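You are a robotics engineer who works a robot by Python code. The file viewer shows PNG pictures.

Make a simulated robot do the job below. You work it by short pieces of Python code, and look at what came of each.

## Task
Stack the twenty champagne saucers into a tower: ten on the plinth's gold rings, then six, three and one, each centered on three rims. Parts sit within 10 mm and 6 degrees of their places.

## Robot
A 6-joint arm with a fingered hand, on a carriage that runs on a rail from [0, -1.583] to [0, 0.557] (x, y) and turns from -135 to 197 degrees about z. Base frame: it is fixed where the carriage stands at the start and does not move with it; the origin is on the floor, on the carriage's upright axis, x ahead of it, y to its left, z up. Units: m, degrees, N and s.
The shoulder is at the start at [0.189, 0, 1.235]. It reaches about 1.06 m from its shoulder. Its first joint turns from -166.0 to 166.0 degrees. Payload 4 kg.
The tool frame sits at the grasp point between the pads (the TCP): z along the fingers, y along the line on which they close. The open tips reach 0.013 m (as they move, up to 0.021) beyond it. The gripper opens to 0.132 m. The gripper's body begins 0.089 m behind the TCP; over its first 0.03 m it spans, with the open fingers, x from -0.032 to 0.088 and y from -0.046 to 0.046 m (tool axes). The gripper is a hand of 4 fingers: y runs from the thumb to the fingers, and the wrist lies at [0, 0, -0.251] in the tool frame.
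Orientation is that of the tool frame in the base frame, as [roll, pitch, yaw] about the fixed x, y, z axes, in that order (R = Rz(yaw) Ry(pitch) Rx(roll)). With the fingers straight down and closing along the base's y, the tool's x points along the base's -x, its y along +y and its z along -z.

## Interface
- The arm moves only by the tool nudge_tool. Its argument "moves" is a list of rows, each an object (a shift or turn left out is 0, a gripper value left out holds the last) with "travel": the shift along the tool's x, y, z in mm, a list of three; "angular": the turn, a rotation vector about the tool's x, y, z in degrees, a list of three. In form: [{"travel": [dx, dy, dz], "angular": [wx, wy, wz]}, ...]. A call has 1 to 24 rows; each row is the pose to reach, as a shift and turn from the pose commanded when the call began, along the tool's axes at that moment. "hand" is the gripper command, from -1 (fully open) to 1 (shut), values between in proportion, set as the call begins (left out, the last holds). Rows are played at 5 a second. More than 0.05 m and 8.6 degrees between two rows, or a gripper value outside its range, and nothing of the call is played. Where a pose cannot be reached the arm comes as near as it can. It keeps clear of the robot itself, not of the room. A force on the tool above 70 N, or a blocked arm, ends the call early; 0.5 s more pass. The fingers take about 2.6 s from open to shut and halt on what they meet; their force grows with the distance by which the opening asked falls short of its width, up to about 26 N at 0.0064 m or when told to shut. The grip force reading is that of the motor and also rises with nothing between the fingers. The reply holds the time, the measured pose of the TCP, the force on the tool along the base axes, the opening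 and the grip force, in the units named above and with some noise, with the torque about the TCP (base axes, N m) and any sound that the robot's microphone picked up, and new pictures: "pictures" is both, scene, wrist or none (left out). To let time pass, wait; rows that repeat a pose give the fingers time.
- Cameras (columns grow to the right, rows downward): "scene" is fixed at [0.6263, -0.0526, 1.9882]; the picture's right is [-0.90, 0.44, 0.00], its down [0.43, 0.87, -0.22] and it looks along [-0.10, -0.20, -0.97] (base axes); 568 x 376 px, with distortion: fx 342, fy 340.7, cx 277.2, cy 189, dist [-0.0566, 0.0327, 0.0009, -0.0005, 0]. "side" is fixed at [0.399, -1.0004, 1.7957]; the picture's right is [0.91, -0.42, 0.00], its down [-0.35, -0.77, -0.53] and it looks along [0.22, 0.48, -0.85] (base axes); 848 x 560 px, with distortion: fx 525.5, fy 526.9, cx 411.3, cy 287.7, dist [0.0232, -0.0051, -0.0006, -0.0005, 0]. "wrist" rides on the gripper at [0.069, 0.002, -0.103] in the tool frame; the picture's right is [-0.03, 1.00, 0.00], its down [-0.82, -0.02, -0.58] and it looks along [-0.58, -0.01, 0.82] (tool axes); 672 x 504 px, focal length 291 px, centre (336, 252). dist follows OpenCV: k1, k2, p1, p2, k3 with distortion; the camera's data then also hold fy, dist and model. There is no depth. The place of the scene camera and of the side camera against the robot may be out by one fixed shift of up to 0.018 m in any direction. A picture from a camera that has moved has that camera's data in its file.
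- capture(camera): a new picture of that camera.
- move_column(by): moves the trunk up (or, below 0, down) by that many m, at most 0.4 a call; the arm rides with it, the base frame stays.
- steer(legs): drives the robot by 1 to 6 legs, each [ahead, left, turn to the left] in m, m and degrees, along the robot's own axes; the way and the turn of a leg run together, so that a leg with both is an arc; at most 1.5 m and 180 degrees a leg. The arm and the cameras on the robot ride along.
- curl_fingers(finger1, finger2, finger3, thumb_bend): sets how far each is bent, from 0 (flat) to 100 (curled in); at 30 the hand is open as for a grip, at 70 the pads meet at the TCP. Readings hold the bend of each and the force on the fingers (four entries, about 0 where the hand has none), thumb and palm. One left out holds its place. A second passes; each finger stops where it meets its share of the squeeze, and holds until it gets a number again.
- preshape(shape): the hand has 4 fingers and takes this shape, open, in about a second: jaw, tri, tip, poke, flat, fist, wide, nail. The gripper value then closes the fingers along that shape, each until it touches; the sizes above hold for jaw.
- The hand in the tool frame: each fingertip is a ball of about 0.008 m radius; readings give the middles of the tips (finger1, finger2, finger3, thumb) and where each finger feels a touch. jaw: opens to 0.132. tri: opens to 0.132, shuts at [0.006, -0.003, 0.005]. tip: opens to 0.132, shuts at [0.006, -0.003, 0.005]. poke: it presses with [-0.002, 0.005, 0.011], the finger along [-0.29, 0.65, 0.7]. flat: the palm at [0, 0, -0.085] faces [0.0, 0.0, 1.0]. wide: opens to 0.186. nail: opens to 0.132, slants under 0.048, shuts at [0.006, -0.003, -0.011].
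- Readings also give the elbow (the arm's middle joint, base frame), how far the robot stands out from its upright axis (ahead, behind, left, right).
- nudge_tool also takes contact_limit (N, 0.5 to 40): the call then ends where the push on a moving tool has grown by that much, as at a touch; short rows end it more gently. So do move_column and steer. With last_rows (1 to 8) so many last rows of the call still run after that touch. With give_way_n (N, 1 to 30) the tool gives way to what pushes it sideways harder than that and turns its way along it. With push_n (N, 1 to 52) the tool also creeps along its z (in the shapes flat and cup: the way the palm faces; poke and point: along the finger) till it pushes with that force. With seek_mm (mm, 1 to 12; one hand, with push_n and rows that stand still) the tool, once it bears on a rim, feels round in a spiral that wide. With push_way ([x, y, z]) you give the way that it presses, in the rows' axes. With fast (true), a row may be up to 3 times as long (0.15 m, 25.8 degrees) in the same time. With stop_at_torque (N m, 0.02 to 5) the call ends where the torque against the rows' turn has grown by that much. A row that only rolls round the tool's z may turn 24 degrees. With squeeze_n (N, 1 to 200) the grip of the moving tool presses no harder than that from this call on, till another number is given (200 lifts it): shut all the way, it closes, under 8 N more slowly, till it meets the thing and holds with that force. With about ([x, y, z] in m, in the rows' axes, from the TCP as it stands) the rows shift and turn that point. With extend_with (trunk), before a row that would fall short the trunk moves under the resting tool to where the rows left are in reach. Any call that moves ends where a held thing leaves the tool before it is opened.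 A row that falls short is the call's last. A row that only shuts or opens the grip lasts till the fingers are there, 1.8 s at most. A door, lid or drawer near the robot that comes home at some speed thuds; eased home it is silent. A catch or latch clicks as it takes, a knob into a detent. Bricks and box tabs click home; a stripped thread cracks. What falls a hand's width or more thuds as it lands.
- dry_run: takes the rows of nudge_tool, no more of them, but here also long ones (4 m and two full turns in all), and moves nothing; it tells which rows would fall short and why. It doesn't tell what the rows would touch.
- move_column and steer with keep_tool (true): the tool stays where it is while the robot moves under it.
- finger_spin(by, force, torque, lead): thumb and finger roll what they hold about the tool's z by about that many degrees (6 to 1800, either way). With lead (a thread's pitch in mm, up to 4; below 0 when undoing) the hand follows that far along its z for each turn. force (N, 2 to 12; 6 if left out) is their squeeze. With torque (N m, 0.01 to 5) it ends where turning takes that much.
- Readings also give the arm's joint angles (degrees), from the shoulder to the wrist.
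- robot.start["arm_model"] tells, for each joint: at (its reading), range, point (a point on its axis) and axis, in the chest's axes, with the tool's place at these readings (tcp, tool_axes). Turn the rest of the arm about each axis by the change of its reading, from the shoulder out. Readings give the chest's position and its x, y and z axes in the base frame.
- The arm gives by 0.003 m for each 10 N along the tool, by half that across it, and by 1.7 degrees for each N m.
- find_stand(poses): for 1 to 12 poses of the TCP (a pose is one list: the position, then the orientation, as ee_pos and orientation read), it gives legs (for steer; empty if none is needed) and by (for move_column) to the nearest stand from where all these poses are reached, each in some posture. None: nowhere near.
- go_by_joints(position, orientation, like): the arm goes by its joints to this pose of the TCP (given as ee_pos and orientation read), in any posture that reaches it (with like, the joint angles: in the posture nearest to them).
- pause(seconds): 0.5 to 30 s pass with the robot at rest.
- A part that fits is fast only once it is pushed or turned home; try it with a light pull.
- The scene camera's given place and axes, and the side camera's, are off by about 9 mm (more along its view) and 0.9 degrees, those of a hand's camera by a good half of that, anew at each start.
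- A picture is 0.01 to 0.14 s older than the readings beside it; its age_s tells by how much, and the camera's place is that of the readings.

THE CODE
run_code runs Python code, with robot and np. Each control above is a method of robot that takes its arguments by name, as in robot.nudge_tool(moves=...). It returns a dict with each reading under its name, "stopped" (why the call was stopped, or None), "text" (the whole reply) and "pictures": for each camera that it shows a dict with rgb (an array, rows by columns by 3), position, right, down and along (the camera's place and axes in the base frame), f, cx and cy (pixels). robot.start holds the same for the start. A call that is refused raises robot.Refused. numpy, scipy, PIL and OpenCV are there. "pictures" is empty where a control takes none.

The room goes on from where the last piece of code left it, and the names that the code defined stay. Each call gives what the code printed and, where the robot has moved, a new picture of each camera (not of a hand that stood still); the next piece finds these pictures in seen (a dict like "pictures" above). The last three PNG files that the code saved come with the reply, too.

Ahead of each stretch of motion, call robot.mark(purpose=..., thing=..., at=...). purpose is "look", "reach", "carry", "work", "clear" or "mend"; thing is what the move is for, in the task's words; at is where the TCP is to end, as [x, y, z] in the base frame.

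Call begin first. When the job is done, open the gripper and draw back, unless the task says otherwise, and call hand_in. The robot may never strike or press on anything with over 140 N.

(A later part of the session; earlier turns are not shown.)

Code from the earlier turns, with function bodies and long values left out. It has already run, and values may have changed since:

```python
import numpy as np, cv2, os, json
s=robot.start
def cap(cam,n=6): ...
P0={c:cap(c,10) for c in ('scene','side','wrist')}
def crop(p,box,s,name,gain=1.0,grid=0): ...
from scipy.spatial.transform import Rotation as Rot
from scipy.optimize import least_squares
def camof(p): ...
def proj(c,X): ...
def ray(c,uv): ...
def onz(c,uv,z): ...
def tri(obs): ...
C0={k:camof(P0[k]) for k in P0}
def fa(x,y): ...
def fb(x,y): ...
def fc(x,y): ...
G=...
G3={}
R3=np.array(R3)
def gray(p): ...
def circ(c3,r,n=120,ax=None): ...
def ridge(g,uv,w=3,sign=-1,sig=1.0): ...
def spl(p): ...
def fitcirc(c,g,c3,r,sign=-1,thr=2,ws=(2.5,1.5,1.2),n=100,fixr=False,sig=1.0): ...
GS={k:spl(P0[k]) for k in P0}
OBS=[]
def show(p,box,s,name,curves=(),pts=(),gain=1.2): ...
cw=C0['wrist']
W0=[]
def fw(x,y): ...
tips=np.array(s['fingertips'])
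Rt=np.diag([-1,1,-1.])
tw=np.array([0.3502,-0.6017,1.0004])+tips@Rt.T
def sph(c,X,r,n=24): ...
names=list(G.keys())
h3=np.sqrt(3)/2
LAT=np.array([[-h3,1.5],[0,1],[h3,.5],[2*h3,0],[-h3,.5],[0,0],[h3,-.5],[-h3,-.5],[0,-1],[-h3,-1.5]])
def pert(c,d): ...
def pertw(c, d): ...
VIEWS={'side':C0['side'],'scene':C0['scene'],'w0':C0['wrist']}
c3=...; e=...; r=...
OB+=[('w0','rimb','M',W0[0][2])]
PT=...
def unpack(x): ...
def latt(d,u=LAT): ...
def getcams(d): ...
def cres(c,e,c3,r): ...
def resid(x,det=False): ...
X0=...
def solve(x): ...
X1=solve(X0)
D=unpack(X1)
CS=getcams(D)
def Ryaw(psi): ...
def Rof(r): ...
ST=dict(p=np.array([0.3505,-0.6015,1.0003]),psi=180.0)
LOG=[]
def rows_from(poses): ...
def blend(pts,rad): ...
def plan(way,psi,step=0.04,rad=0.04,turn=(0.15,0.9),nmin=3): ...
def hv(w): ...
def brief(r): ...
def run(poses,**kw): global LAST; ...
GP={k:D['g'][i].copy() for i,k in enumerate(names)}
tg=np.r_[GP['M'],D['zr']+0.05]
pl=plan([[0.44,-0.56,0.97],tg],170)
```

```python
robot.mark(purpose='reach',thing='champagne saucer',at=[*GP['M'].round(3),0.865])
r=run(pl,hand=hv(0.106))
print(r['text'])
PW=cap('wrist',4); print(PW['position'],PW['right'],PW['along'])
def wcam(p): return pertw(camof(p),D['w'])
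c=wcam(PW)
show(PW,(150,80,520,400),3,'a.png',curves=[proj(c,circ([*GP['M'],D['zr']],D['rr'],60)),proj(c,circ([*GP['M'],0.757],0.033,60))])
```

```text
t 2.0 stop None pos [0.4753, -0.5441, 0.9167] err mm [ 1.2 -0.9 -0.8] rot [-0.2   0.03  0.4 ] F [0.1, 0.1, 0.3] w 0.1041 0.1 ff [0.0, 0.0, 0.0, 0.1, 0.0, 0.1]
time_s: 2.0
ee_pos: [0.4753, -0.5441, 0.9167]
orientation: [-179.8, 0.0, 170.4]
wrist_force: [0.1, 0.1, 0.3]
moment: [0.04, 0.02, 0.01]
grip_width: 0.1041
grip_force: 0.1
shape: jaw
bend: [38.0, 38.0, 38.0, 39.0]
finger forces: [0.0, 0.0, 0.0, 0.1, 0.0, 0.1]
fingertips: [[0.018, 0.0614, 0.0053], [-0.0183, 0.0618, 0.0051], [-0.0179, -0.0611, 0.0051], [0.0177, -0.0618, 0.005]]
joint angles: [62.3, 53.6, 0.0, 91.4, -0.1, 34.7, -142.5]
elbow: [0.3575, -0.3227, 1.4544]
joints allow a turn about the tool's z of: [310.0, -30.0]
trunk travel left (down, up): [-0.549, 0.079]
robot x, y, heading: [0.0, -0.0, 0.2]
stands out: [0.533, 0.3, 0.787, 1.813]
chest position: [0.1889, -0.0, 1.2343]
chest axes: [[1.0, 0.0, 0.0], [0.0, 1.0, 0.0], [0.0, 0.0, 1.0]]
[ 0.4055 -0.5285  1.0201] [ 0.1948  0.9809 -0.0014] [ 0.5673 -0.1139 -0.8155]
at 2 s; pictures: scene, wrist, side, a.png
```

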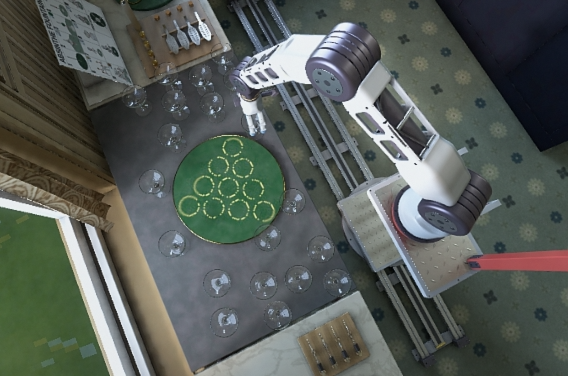

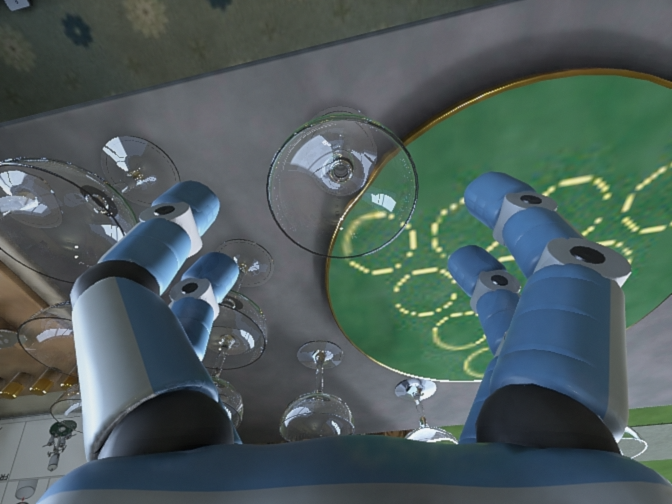

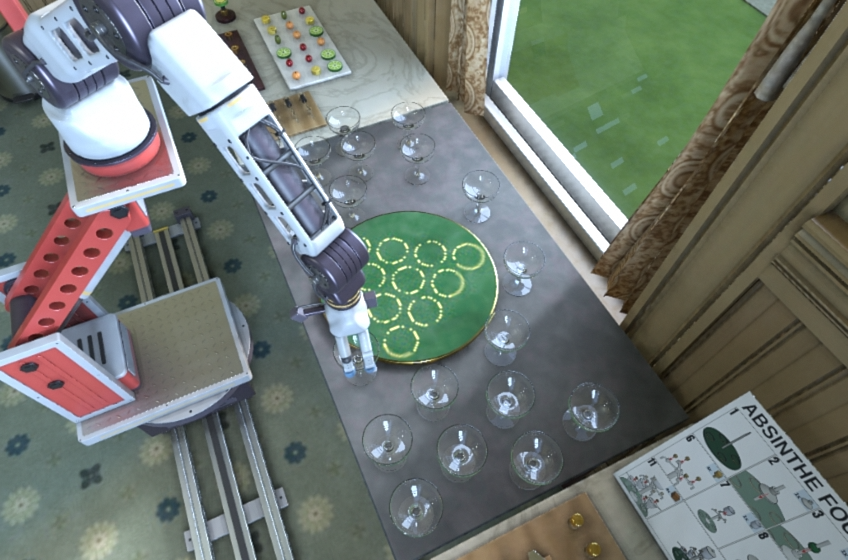

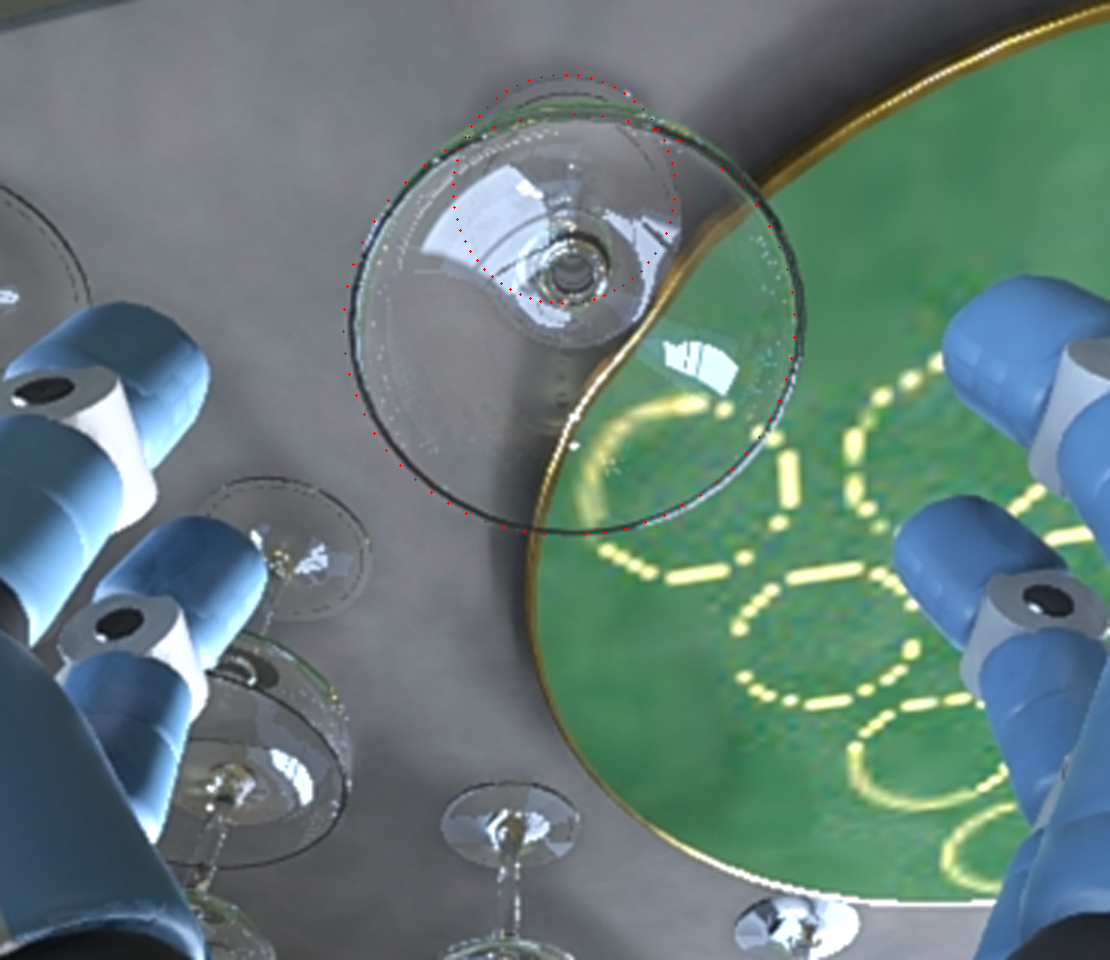

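```python
MOUNT_t=np.array([0.0693,0.0018,-0.1034]); MOUNT_R=C0['wrist']['R']@np.diag([-1,1,-1.])   # cam = MOUNT_R @ tool
def toolpose(p):
    c=camof(p); R=c['R'].T@MOUNT_R; return c['t']-R@MOUNT_t,R
def fmask(p,dil=11):
    im=cv2.GaussianBlur(np.asarray(p['rgb'],np.float32),(0,0),2)
    m=((im[...,2]>1.45*im[...,0]+6)&(im[...,2]>im[...,1]+5)).astype(np.uint8)
    m=cv2.morphologyEx(m,cv2.MORPH_OPEN,np.ones((7,7),np.uint8))
    n,lab,stt,_=cv2.connectedComponentsWithStats(m); m=np.isin(lab,[i for i in range(1,n) if stt[i,4]>500]).astype(np.uint8)
    out=np.zeros_like(m)
    for sl in (slice(0,336),slice(336,672)):
        mm=np.zeros_like(m); mm[:,sl]=m[:,sl]; mm[425:]=0
        mm=cv2.morphologyEx(mm,cv2.MORPH_CLOSE,cv2.getStructuringElement(cv2.MORPH_ELLIPSE,(45,45))); out|=mm
    out=cv2.dilate(out,cv2.getStructuringElement(cv2.MORPH_ELLIPSE,(dil,dil)))
    out[425:]=1; out[255:,60:150]=1; out[235:,560:640]=1; out[380:,60:240]=1; out[375:,470:640]=1
    return out>0
def absridge(g,uv,w,sig):
    e1,s1=ridge(g,uv,w,-1,sig); return e1,s1
def fitw(c,g,m,c3,r,sign=-1,thr=5,ws=(5,2.5,1.5),n=160,free='xy',sig=1.3,fs=0.5):
    c3=np.array(c3,float)
    for w in ws:
        Xc=circ(c3,r,n)
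        if ((Xc-c['t'])@c['R'][2]).min()<0.03: return None
        uv=proj(c,Xc); e,st=ridge(g,uv,w,sign,sig); H,W=g.shape
        ok=(st>thr)&(e[:,0]>4)&(e[:,0]<W-5)&(e[:,1]>4)&(e[:,1]<H-5); e=e[ok]
        e=e[~m[e[:,1].round().astype(int),e[:,0].round().astype(int)]]
        if len(e)<n*0.2: return None
        def up(p):
            q=c3.copy(); q[:2]=p[:2]; rr=r
            if 'z' in free: q[2]=p[2]
            if 'r' in free: rr=p[2]
            return q,rr
        p0=[*c3[:2]]+([c3[2]] if 'z' in free else [r] if 'r' in free else [])
        o=least_squares(lambda p:cres(c,e,*up(p)),p0,loss='cauchy',f_scale=fs*max(1,w/2.5),x_scale=0.001)
        c3,r=up(o.x); inl=np.abs(o.fun)<1.0
    return dict(c=c3,r=r,e=e[inl],n=int(inl.sum()),rms=float(np.sqrt(np.mean(o.fun[inl]**2))))
def addview(name,p,rims=(),rings=(),verbose=True):
    c=wcam(p);g=spl(p);m=fmask(p);L=latt(D);VIEWS[name]=camof(p);pts=[]
    for k in rims:
        f=fitw(c,g,m,[*GP[k],D['zr']],D['rr'],free='xyr')
        if f and f['n']>45: OB.append((name,'rim',k,f['e']));pts.append(f['e'])
        if f and verbose: print(k,((f['c'][:2]-GP[k])*1000).round(1),round(f['r'],4),f['n'],round(f['rms'],2))
    for i in rings:
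        f=fitw(c,g,m,[*L[i],D['zp']],D['rg'],sign=1,thr=25,sig=1.8,free='xyr')
        if f and f['n']>45: OB.append((name,'ring',i,f['e']));pts.append(f['e'])
        if f and verbose: print(i,((f['c'][:2]-L[i])*1000).round(1),round(f['r'],4),f['n'],round(f['rms'],2))
    return pts
pts=addview('w1',PW,'MNQ',(7,8,6,4,3))
X1=solve(X1); D=unpack(X1); CS=getcams(D); GP={k:D['g'][i].copy() for i,k in enumerate(names)}
tp,tR=toolpose(PW); print('tool',tp,'M',GP['M'])
c=wcam(PW); tw1=tp+np.array(LAST['fingertips'])@tR.T
im=PW['rgb'].copy(); im[fmask(PW)]*=0.8
show(im,(0,60,672,440),2,'a.png',pts=pts)
show(PW,(130,150,560,320),3,'b.png',curves=[sph(c,x,0.008,40) for x in tw1])
crop(PW,(255,95,430,270),7,'c.png',1.3,10)
```

```text
M [-0.3  1.3] 0.0431 154 0.35
N [-0.2  2.2] 0.0435 77 0.17
Q [0.7 3.3] 0.0431 63 0.3
7 [-0.6 -0.5] 0.0334 46 0.54
8 [0.5 1.2] 0.0355 118 0.42
6 [-0.   2.3] 0.0355 108 0.39
4 [0.4 1.3] 0.0362 62 0.48
3 [0.1 0.1] 0.0339 59 0.23
side [-0.0031  0.0038 -0.0081  0.004   0.0061  0.0034] +- [0.0048 0.0048 0.0045 0.0011 0.0012 0.0037]
scene [ 0.0035 -0.0017  0.0084  0.0042  0.0097  0.0105] +- [0.005  0.0049 0.0047 0.0017 0.0022 0.0037]
w [-0.0038  0.0007 -0.0062 -0.0002 -0.0055 -0.0005] +- [0.0013 0.0018 0.0018 0.0014 0.0023 0.0032]
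sh [0.0007 0.0034 0.0006] +- [0.0046 0.0045 0.0055]
zr 0.8666 +- 0.0023
rr 0.0438 +- 0.0002
lc [ 0.6559 -0.3827] +- [0.0019 0.0019]
la 0.0043 +- 0.0038
ls 0.0911 +- 0.0004
zp 0.773 +- 0.0024
rg 0.0356 +- 0.0002
cost 237.50500148222898
tool [ 0.47357929 -0.54203237  0.91675893] M [ 0.47447639 -0.54244222]
at 2 s; pictures: a.png, b.png, c.png
```

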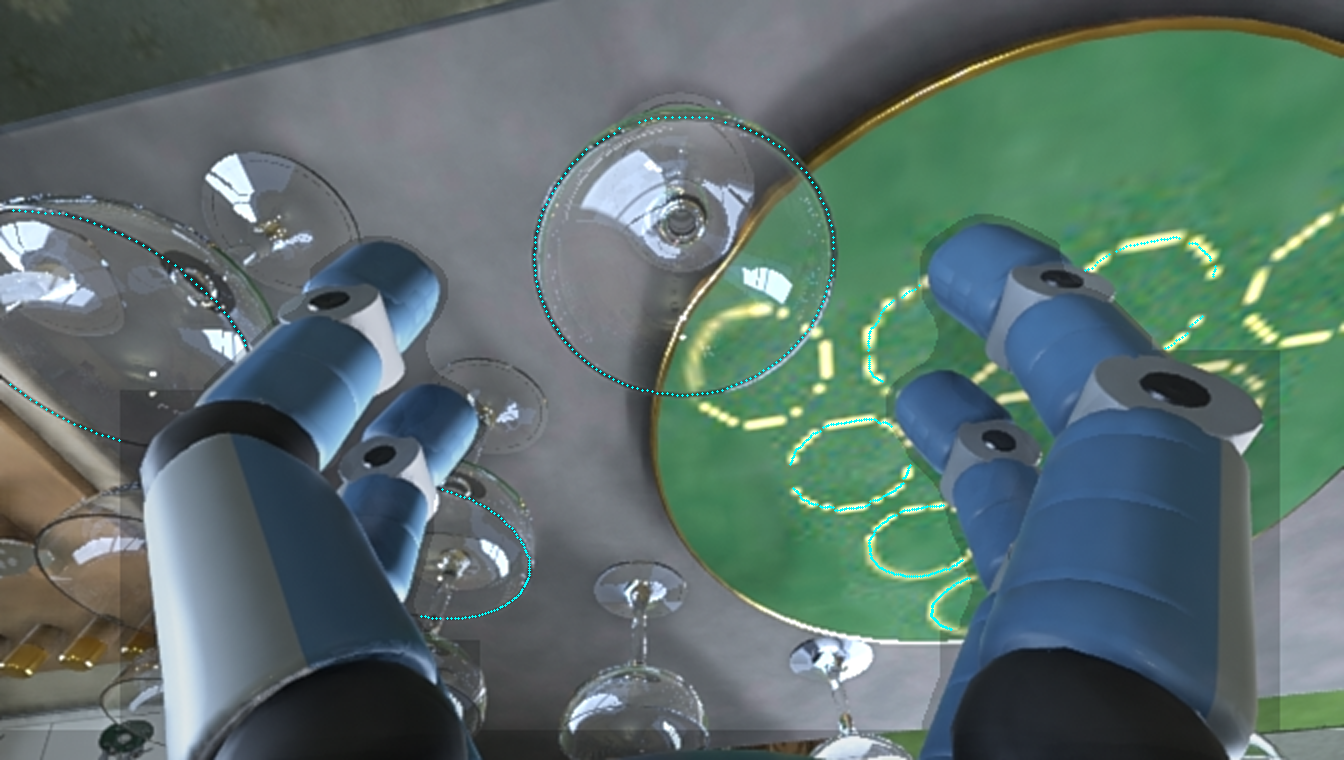

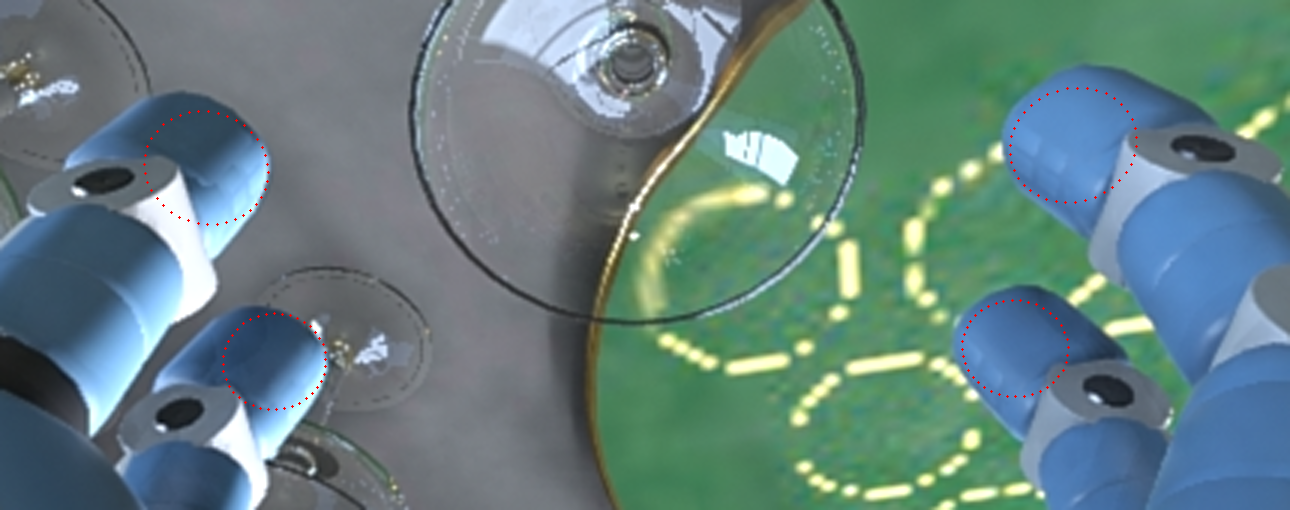

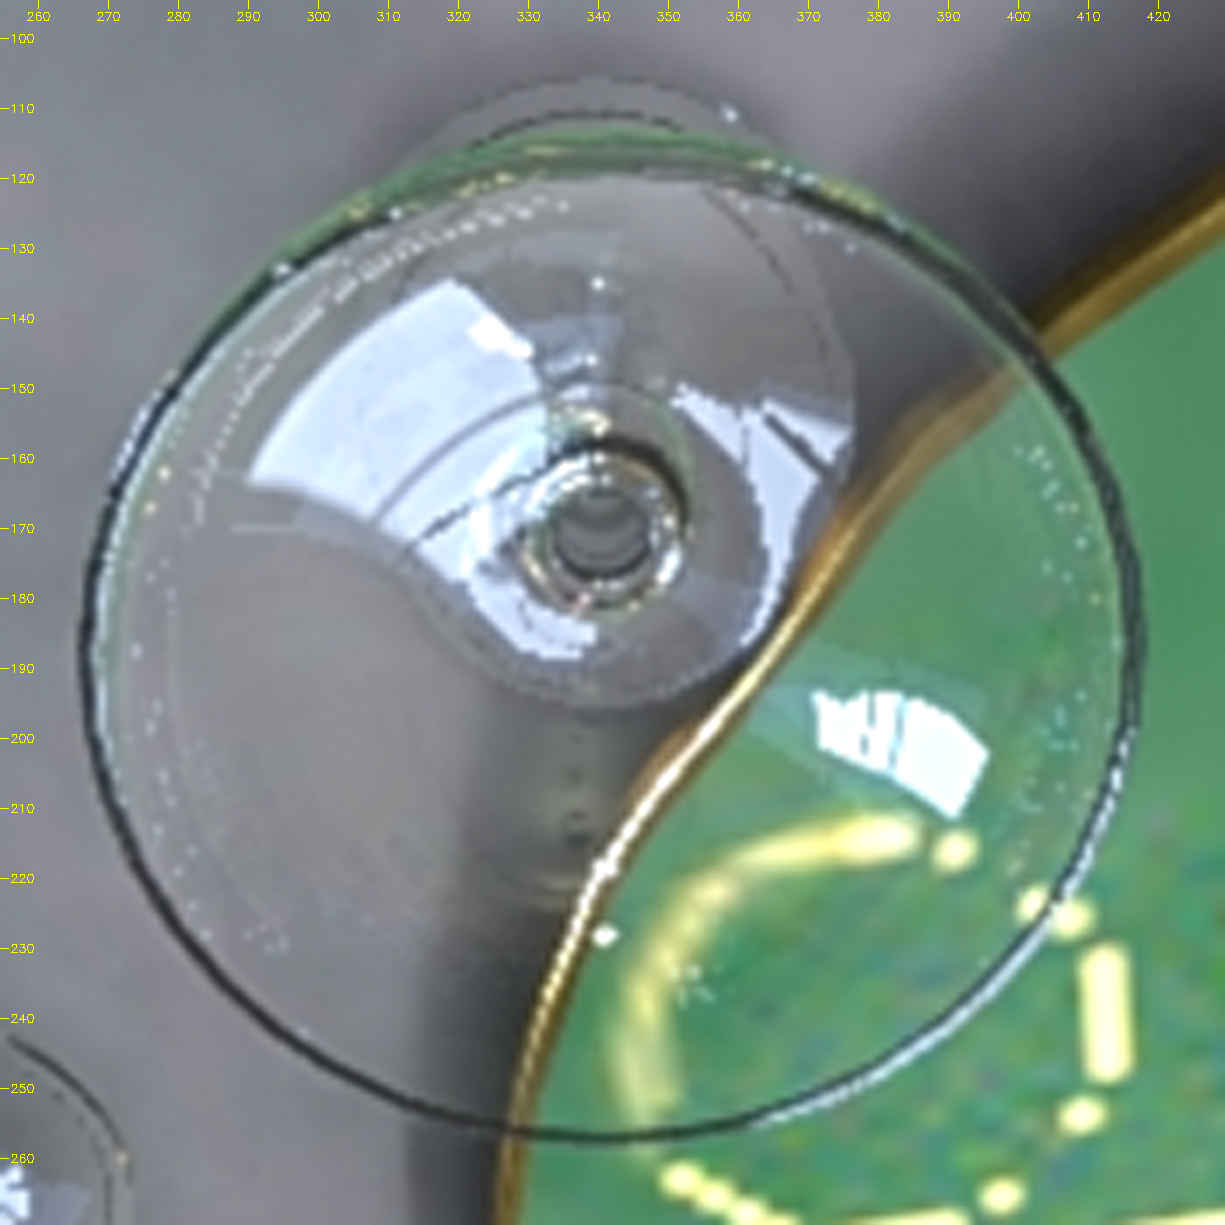

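```python
def gl(c,k,prof,n=50): return [proj(c,circ([*GP[k],D['zr']-dz],r,n)) for dz,r in prof]
prof=[(0,0.0446),(0.010,0.0446),(0.020,0.042),(0.030,0.034),(0.038,0.02),(0.108,0.033)]
show(P0['wrist'],(235,255,365,430),7,'a.png',curves=gl(CS['w0'],'N',prof)+gl(CS['w0'],'L',prof),gain=1.6)
show(P0['wrist'],(575,180,672,380),6,'b.png',curves=gl(CS['w0'],'I',prof,90)+gl(CS['w0'],'H',prof,90),gain=1.4)
show(PW,(270,330,470,450),6,'c.png',curves=gl(CS['w1'],'L',prof)+gl(CS['w1'],'K',prof),gain=1.5)
```

```text
at 2 s; pictures: a.png, b.png, c.png
```

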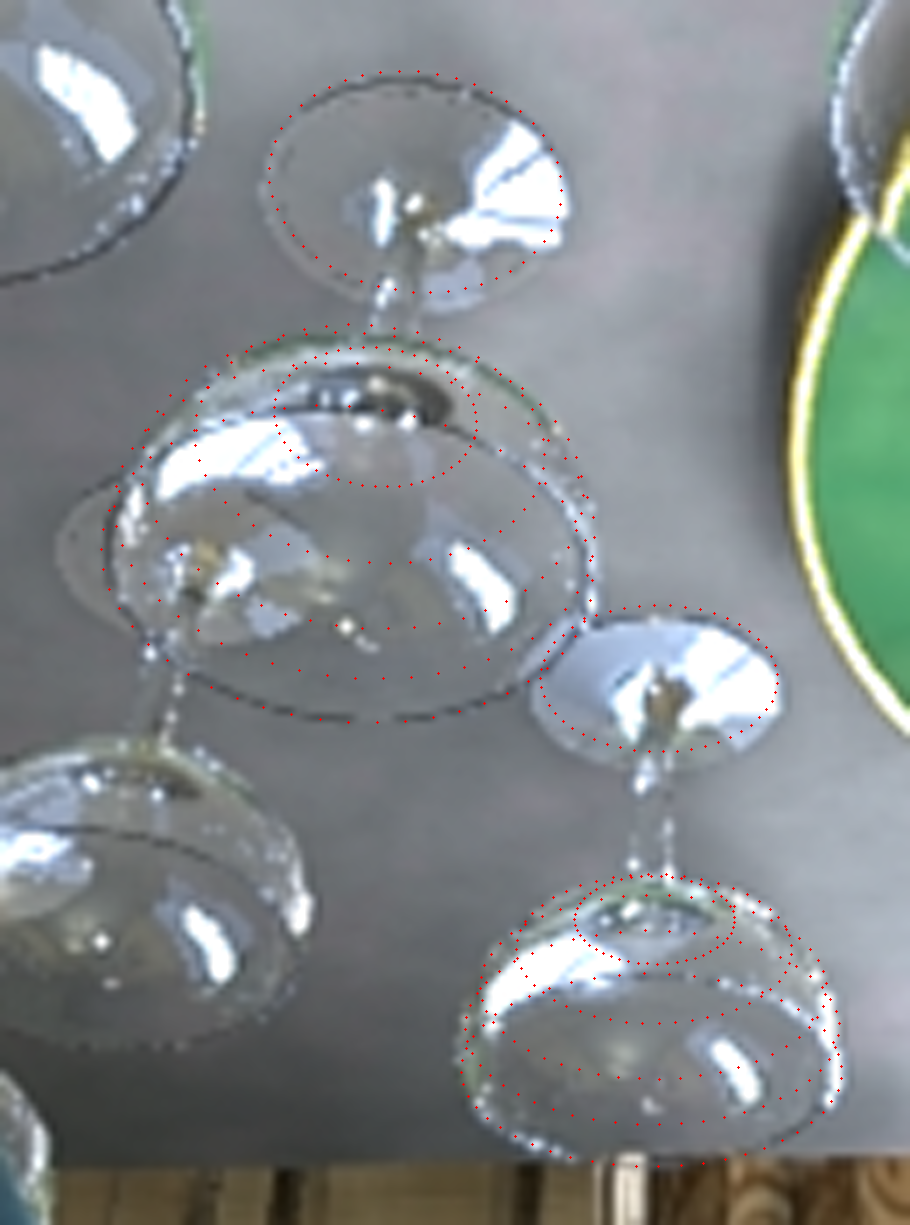

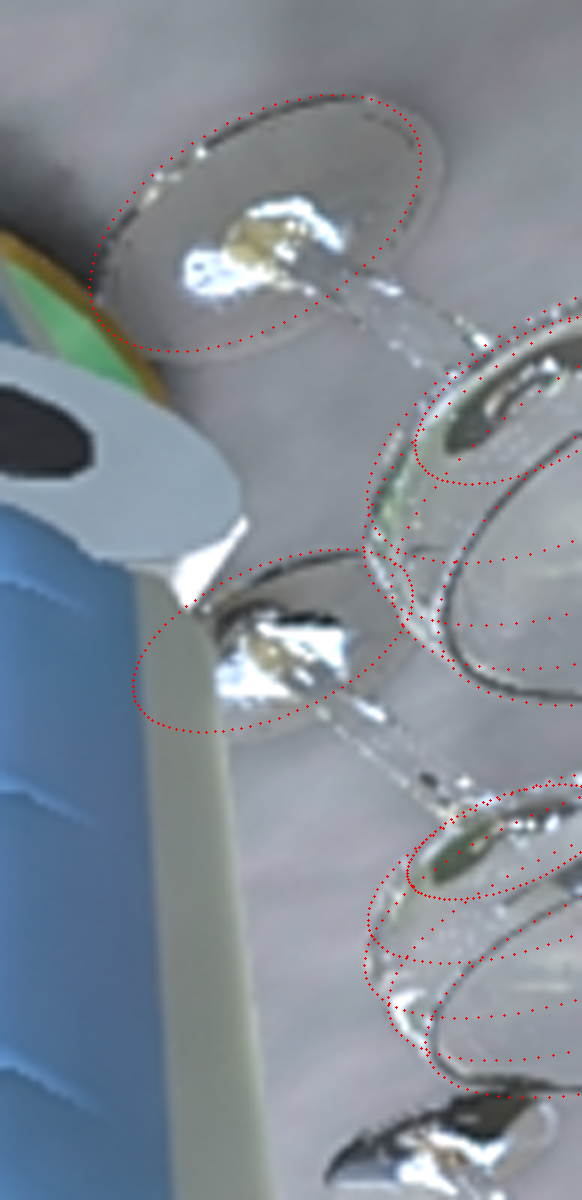

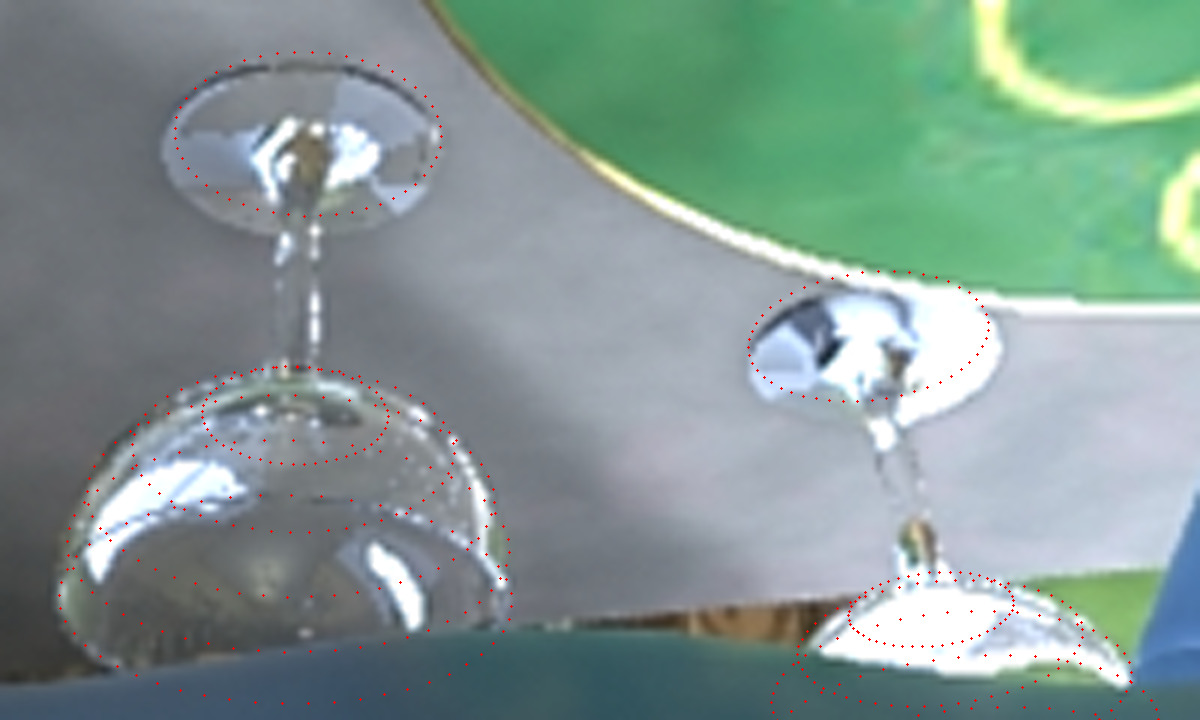

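```python
def sync(p):
    tp,tR=toolpose(p); a=np.degrees(np.arctan2(tR[1,0],tR[0,0])); da=(a-ST['psi']+180)%360-180
    tilt=np.degrees(tR[:2,2])
    print('sync d mm',((tp-ST['p'])*1000).round(1),'dpsi',round(da,2),'tilt',tilt.round(2))
    ST['p']=tp.copy(); ST['psi']+=da; return tp,tR
sync(PW)
ZG=D['zr']-0.007
r=run(plan([np.r_[GP['M'],ZG]],ST['psi'],step=0.02,nmin=4))
r=run([(ST['p'],ST['psi'])],hand=1,squeeze_n=8)
print(r['text'])
PW=cap('wrist',3); sync(PW)
```

```text
sync d mm [-0.5  1.2 -0.7] dpsi 0.26 tilt [ 0.05 -0.02]
t 3.7 stop None pos [0.4743, -0.5424, 0.8612] err mm [-0.2  0.   1.6] rot [-0.2   0.03  0.14] F [-0.1, 0.6, 0.5] w 0.1041 0.1 ff [0.0, 0.1, 0.0, 0.1, 0.1, 0.0]
t 5.8 stop None pos [0.4743, -0.5425, 0.8609] err mm [-0.2 -0.1  1.3] rot [-0.2   0.03  0.14] F [-0.5, 0.8, 0.1] w 0.0746 8.3 ff [7.6, 6.8, 7.2, 0.0, 6.2, 0.0]
time_s: 5.8
ee_pos: [0.4743, -0.5425, 0.8609]
orientation: [-179.8, 0.0, 170.4]
wrist_force: [-0.5, 0.8, 0.1]
mean force: [0.14, 0.08, -0.14]
moment: [0.01, -0.01, 0.02]
grip_width: 0.0746
grip_force: 8.3
shape: jaw
bend: [49.0, 48.0, 47.0, 47.0]
finger forces: [7.6, 6.8, 7.2, 0.0, 6.2, 0.0]
fingertips: [[0.0178, 0.0427, 0.0047], [-0.0178, 0.0451, 0.0053], [-0.0182, -0.0458, 0.0039], [0.0195, -0.0481, 0.005]]
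touch: [[0.0158, 0.0378, 0.0053], [-0.0147, 0.0399, 0.0043], [-0.0158, -0.0412, 0.0047], [0.0146, -0.0417, 0.0003]]
joint angles: [62.1, 59.5, 0.0, 89.7, -0.1, 30.5, -142.3]
elbow: [0.3695, -0.3397, 1.4147]
joints allow a turn about the tool's z of: [310.0, -30.0]
trunk travel left (down, up): [-0.549, 0.079]
robot x, y, heading: [0.0, -0.0, 0.2]
stands out: [0.534, 0.3, 0.787, 1.813]
chest position: [0.1889, -0.0, 1.2343]
chest axes: [[1.0, 0.0, 0.0], [0.0, 1.0, 0.0], [0.0, 0.0, 1.0]]
sync d mm [ 0.6  0.8 -0.6] dpsi 0.01 tilt [ 0.02 -0.18]
at 6 s; pictures: scene, wrist, side
```

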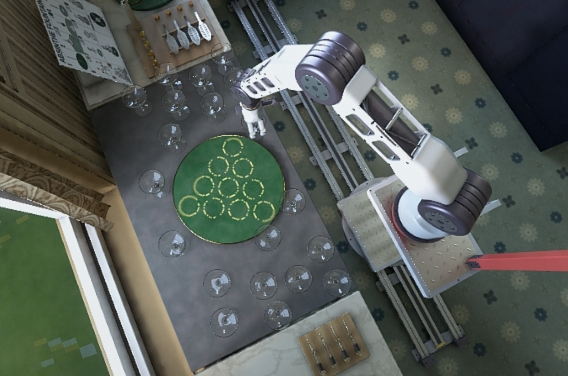

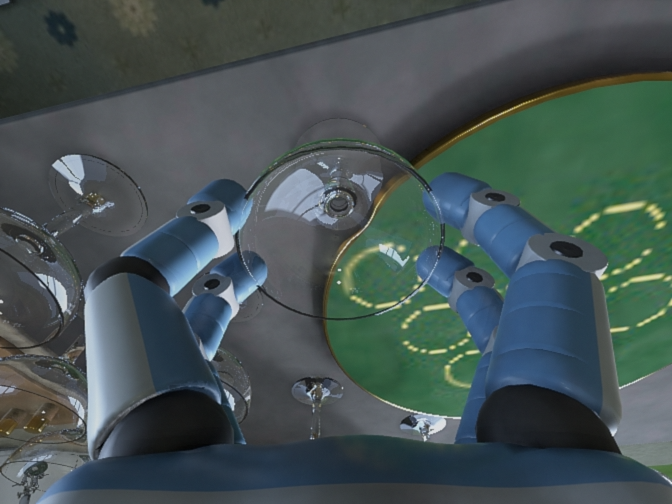

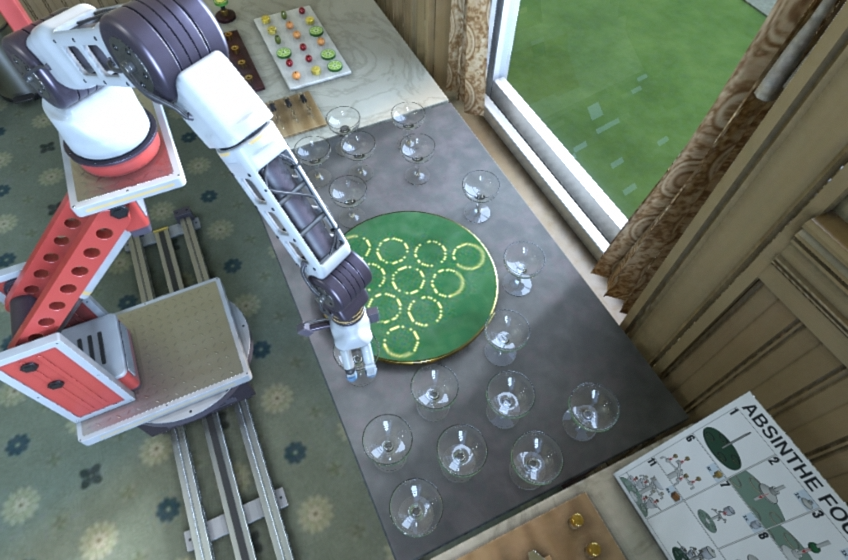

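```python
def toolcam():  # wrist camera in a frame = tool frame with z flipped up (x, -y, -z)
    F=np.diag([1,-1,-1.])
    c=dict(C0['wrist']); c['R']=MOUNT_R@F; c['t']=F@MOUNT_t
    return pertw(c,D['w'])
def held(p,x0=(0,0,0.007),plot=None):
    c=toolcam();g=spl(p);m=fmask(p,3)
    m[150:330,225:455]=False
    f=fitw(c,g,m,x0,D['rr'],ws=(8,4,2),free='xyz',n=240,sig=1.6,thr=6)
    e=f['e']
    def rs(q):
        Rq=Rot.from_rotvec([q[3],q[4],0]).as_matrix()
        cc=dict(c);cc['R']=c['R']@Rq;cc['t']=Rq.T@(c['t']-q[:3])
        return cres(cc,e,np.zeros(3),D['rr'])
    o=least_squares(rs,np.r_[f['c'],0,0],loss='cauchy',f_scale=0.5,x_scale=0.001)
    print('held rim (x,-y,up) mm',(f['c']*1000).round(1),f['n'],round(f['rms'],2),'| with tilt',(o.x[:3]*1000).round(1),np.degrees(o.x[3:]).round(1))
    if plot: show(p,(215,100,465,340),4,plot,pts=[e],curves=[proj(c,circ(f['c']-[0,0,0.104],0.0345,50))])
    return f['c'],o.x
HC,_=held(PW,plot='a.png')
PWg=PW
```

```text
held rim (x,-y,up) mm [-0.   2.   4.9] 165 0.42 | with tilt [-0.1  2.   4.8] [0.2 0.2]
at 6 s; pictures: a.png
```

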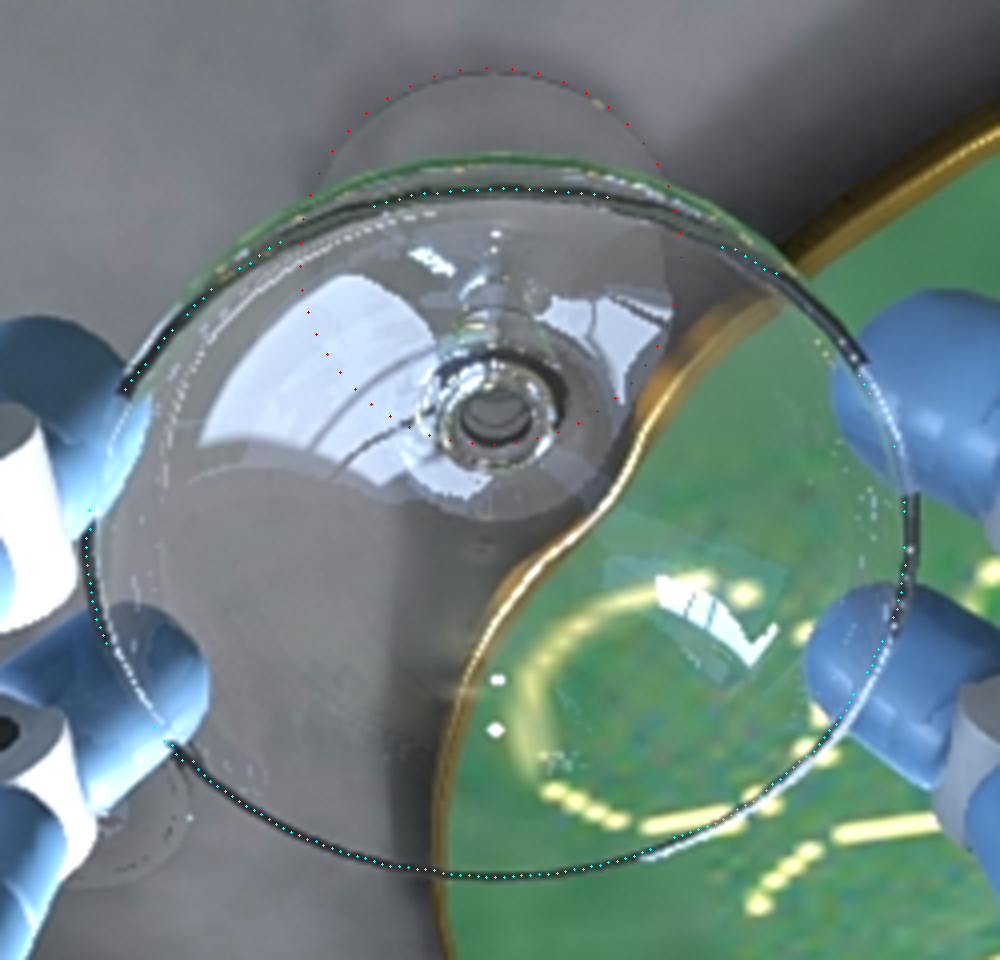

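```python
EXP=0.002
def target1(i):
    return latt(dict(D,ls=D['ls']+EXP))[i]
def off(hc,psi):  # rim centre relative to TCP, base axes
    a=np.radians(psi); return np.array([hc[0]*np.cos(a)-hc[1]*np.sin(a),hc[0]*np.sin(a)+hc[1]*np.cos(a),hc[2]])
HG=0.1055
psi=160
rim=np.r_[target1(3),D['zp']+HG]
tg=rim-off(HC,psi)
robot.mark(purpose='carry',thing='champagne saucer to a gold ring',at=tg.round(3).tolist())
p0=ST['p']
r=run(plan([p0+[0,0,0.06],np.r_[tg[:2],p0[2]+0.06],tg+[0,0,0.012]],psi,step=0.035))
PW=cap('wrist',3); sync(PW); HC,_=held(PW,plot='a.png')
print(r['fingertips'],r['touch'],r['joint angles'])
```

```text
t 9.6 stop None pos [0.8191, -0.3837, 0.8878] err mm [ 1.2 -3.6  2.3] rot [-0.22 -0.03  0.1 ] F [0.2, -1.0, -0.6] w 0.074 8.0 ff [7.6, 6.8, 7.4, 0.2, 6.4, 0.0]
sync d mm [ 0.7 -0.9  1.8] dpsi 0.08 tilt [-0.01 -0.01]
held rim (x,-y,up) mm [0.  2.3 5.1] 177 0.38 | with tilt [-0.   2.2  4.9] [0.3 0.2]
[[0.0178, 0.0427, 0.0047], [-0.0178, 0.0451, 0.0053], [-0.0182, -0.0458, 0.0039], [0.0192, -0.0463, 0.0056]] [[0.0155, 0.0385, 0.0055], [-0.0151, 0.0396, 0.0043], [-0.0166, -0.0414, 0.0046], [0.0148, -0.0428, 0.0014]] [31.3, 70.9, 0.0, 56.4, -0.1, 52.7, -101.2]
at 10 s; pictures: scene, wrist, side, a.png
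```

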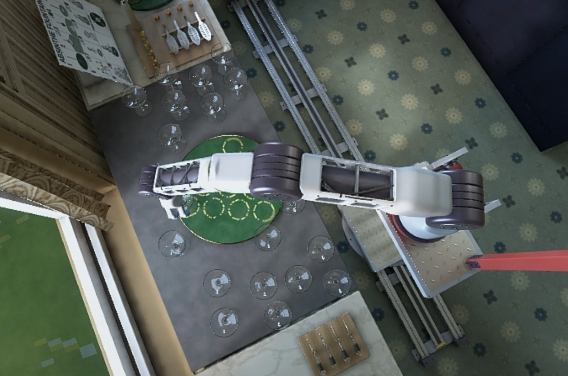

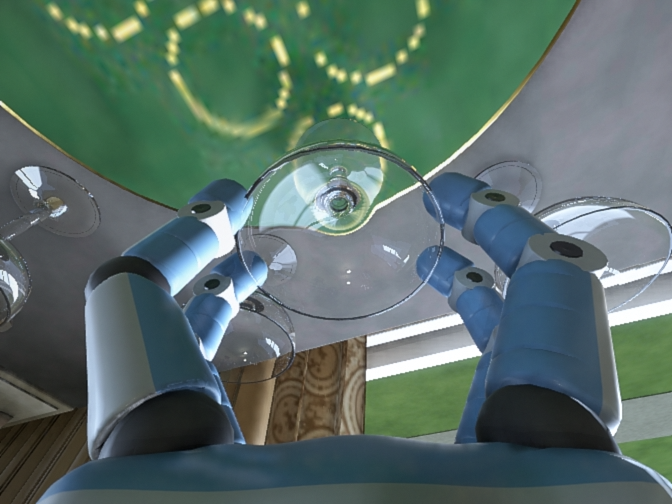

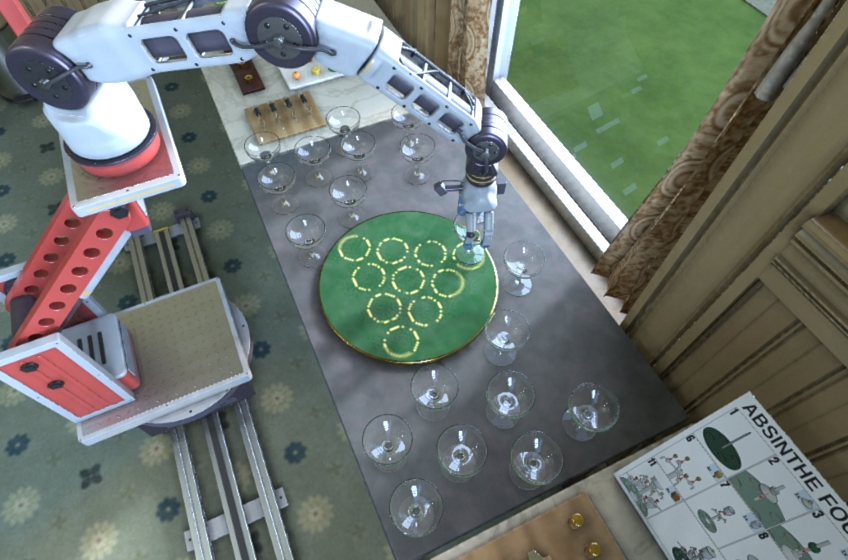

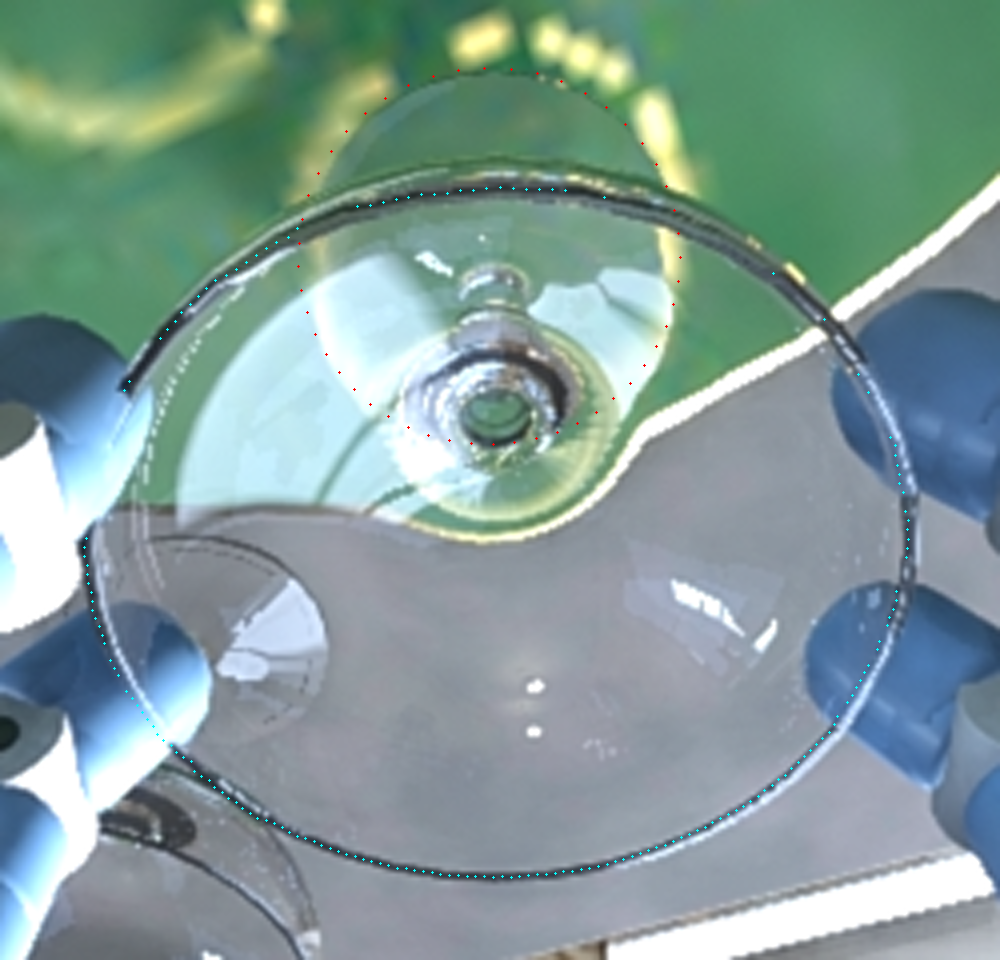

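```python
pts=addview('w2',PW,'JK',(2,6,5,8))
X1=solve(X1); D=unpack(X1); CS=getcams(D); GP={k:D['g'][i].copy() for i,k in enumerate(names)}
print((D['wv'][:,:3]*1000).round(1),np.degrees(D['wv'][:,3:]).round(2))
L=latt(D)
show(PW,(0,0,672,400),2,'a.png',pts=pts,curves=[proj(CS['w2'],circ([*L[i],D['zp']],D['rg'],40)) for i in (2,3,5,6,8)])
print([r for r in resid(X1,True) if r[0][0]=='w'])
```

```text
J [ 3.7 -9.1] 0.0505 32 0.42
K [3.3 1.2] 0.0441 70 0.29
6 [2.6 1.3] 0.0358 44 0.47
side [-0.0035  0.0012 -0.0074  0.0039  0.006   0.0037] +- [0.0046 0.0045 0.0045 0.0011 0.0012 0.0022]
scene [0.0043 0.0011 0.0105 0.0044 0.0097 0.0109] +- [0.0048 0.0046 0.0045 0.0017 0.0022 0.0023]
w [-0.0036  0.0009 -0.0066 -0.0004 -0.0057 -0.0004] +- [0.0013 0.0018 0.0018 0.0013 0.0018 0.0021]
sh [0.0014 0.0039 0.0051] +- [0.0045 0.0045 0.0049]
zr 0.8661 +- 0.0023
rr 0.044 +- 0.0001
lc [ 0.6579 -0.3812] +- [0.0014 0.0014]
la 0.0047 +- 0.0024
ls 0.0917 +- 0.0002
zp 0.7719 +- 0.0023
rg 0.0359 +- 0.0001
cost 242.2811699197952
[[-0.3  0.1  0.2]
 [ 0.3 -0.   0.2]
 [-0.2 -0.1 -0.3]] [[ 0.06 -0.04  0.06]
 [-0.05  0.01 -0.03]
 [ 0.02  0.04 -0.02]]
[('w0', 'rim', 'N', 0.32), ('w0', 'rim', 'Q', 0.26), ('w0', 'ring', 6, 0.29), ('w0', 'ring', 8, 0.28), ('w0', 'ring', 7, 0.33), ('w0', 'ring', 5, 0.28), ('w0', 'rimb', 'M', 0.31), ('w1', 'rim', 'M', 0.46), ('w1', 'rim', 'N', 0.19), ('w1', 'rim', 'Q', 0.37), ('w1', 'ring', 7, 0.59), ('w1', 'ring', 8, 0.52), ('w1', 'ring', 6, 0.38), ('w1', 'ring', 4, 0.59), ('w1', 'ring', 3, 0.32), ('w2', 'rim', 'K', 0.29)]
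at 10 s; pictures: a.png
```

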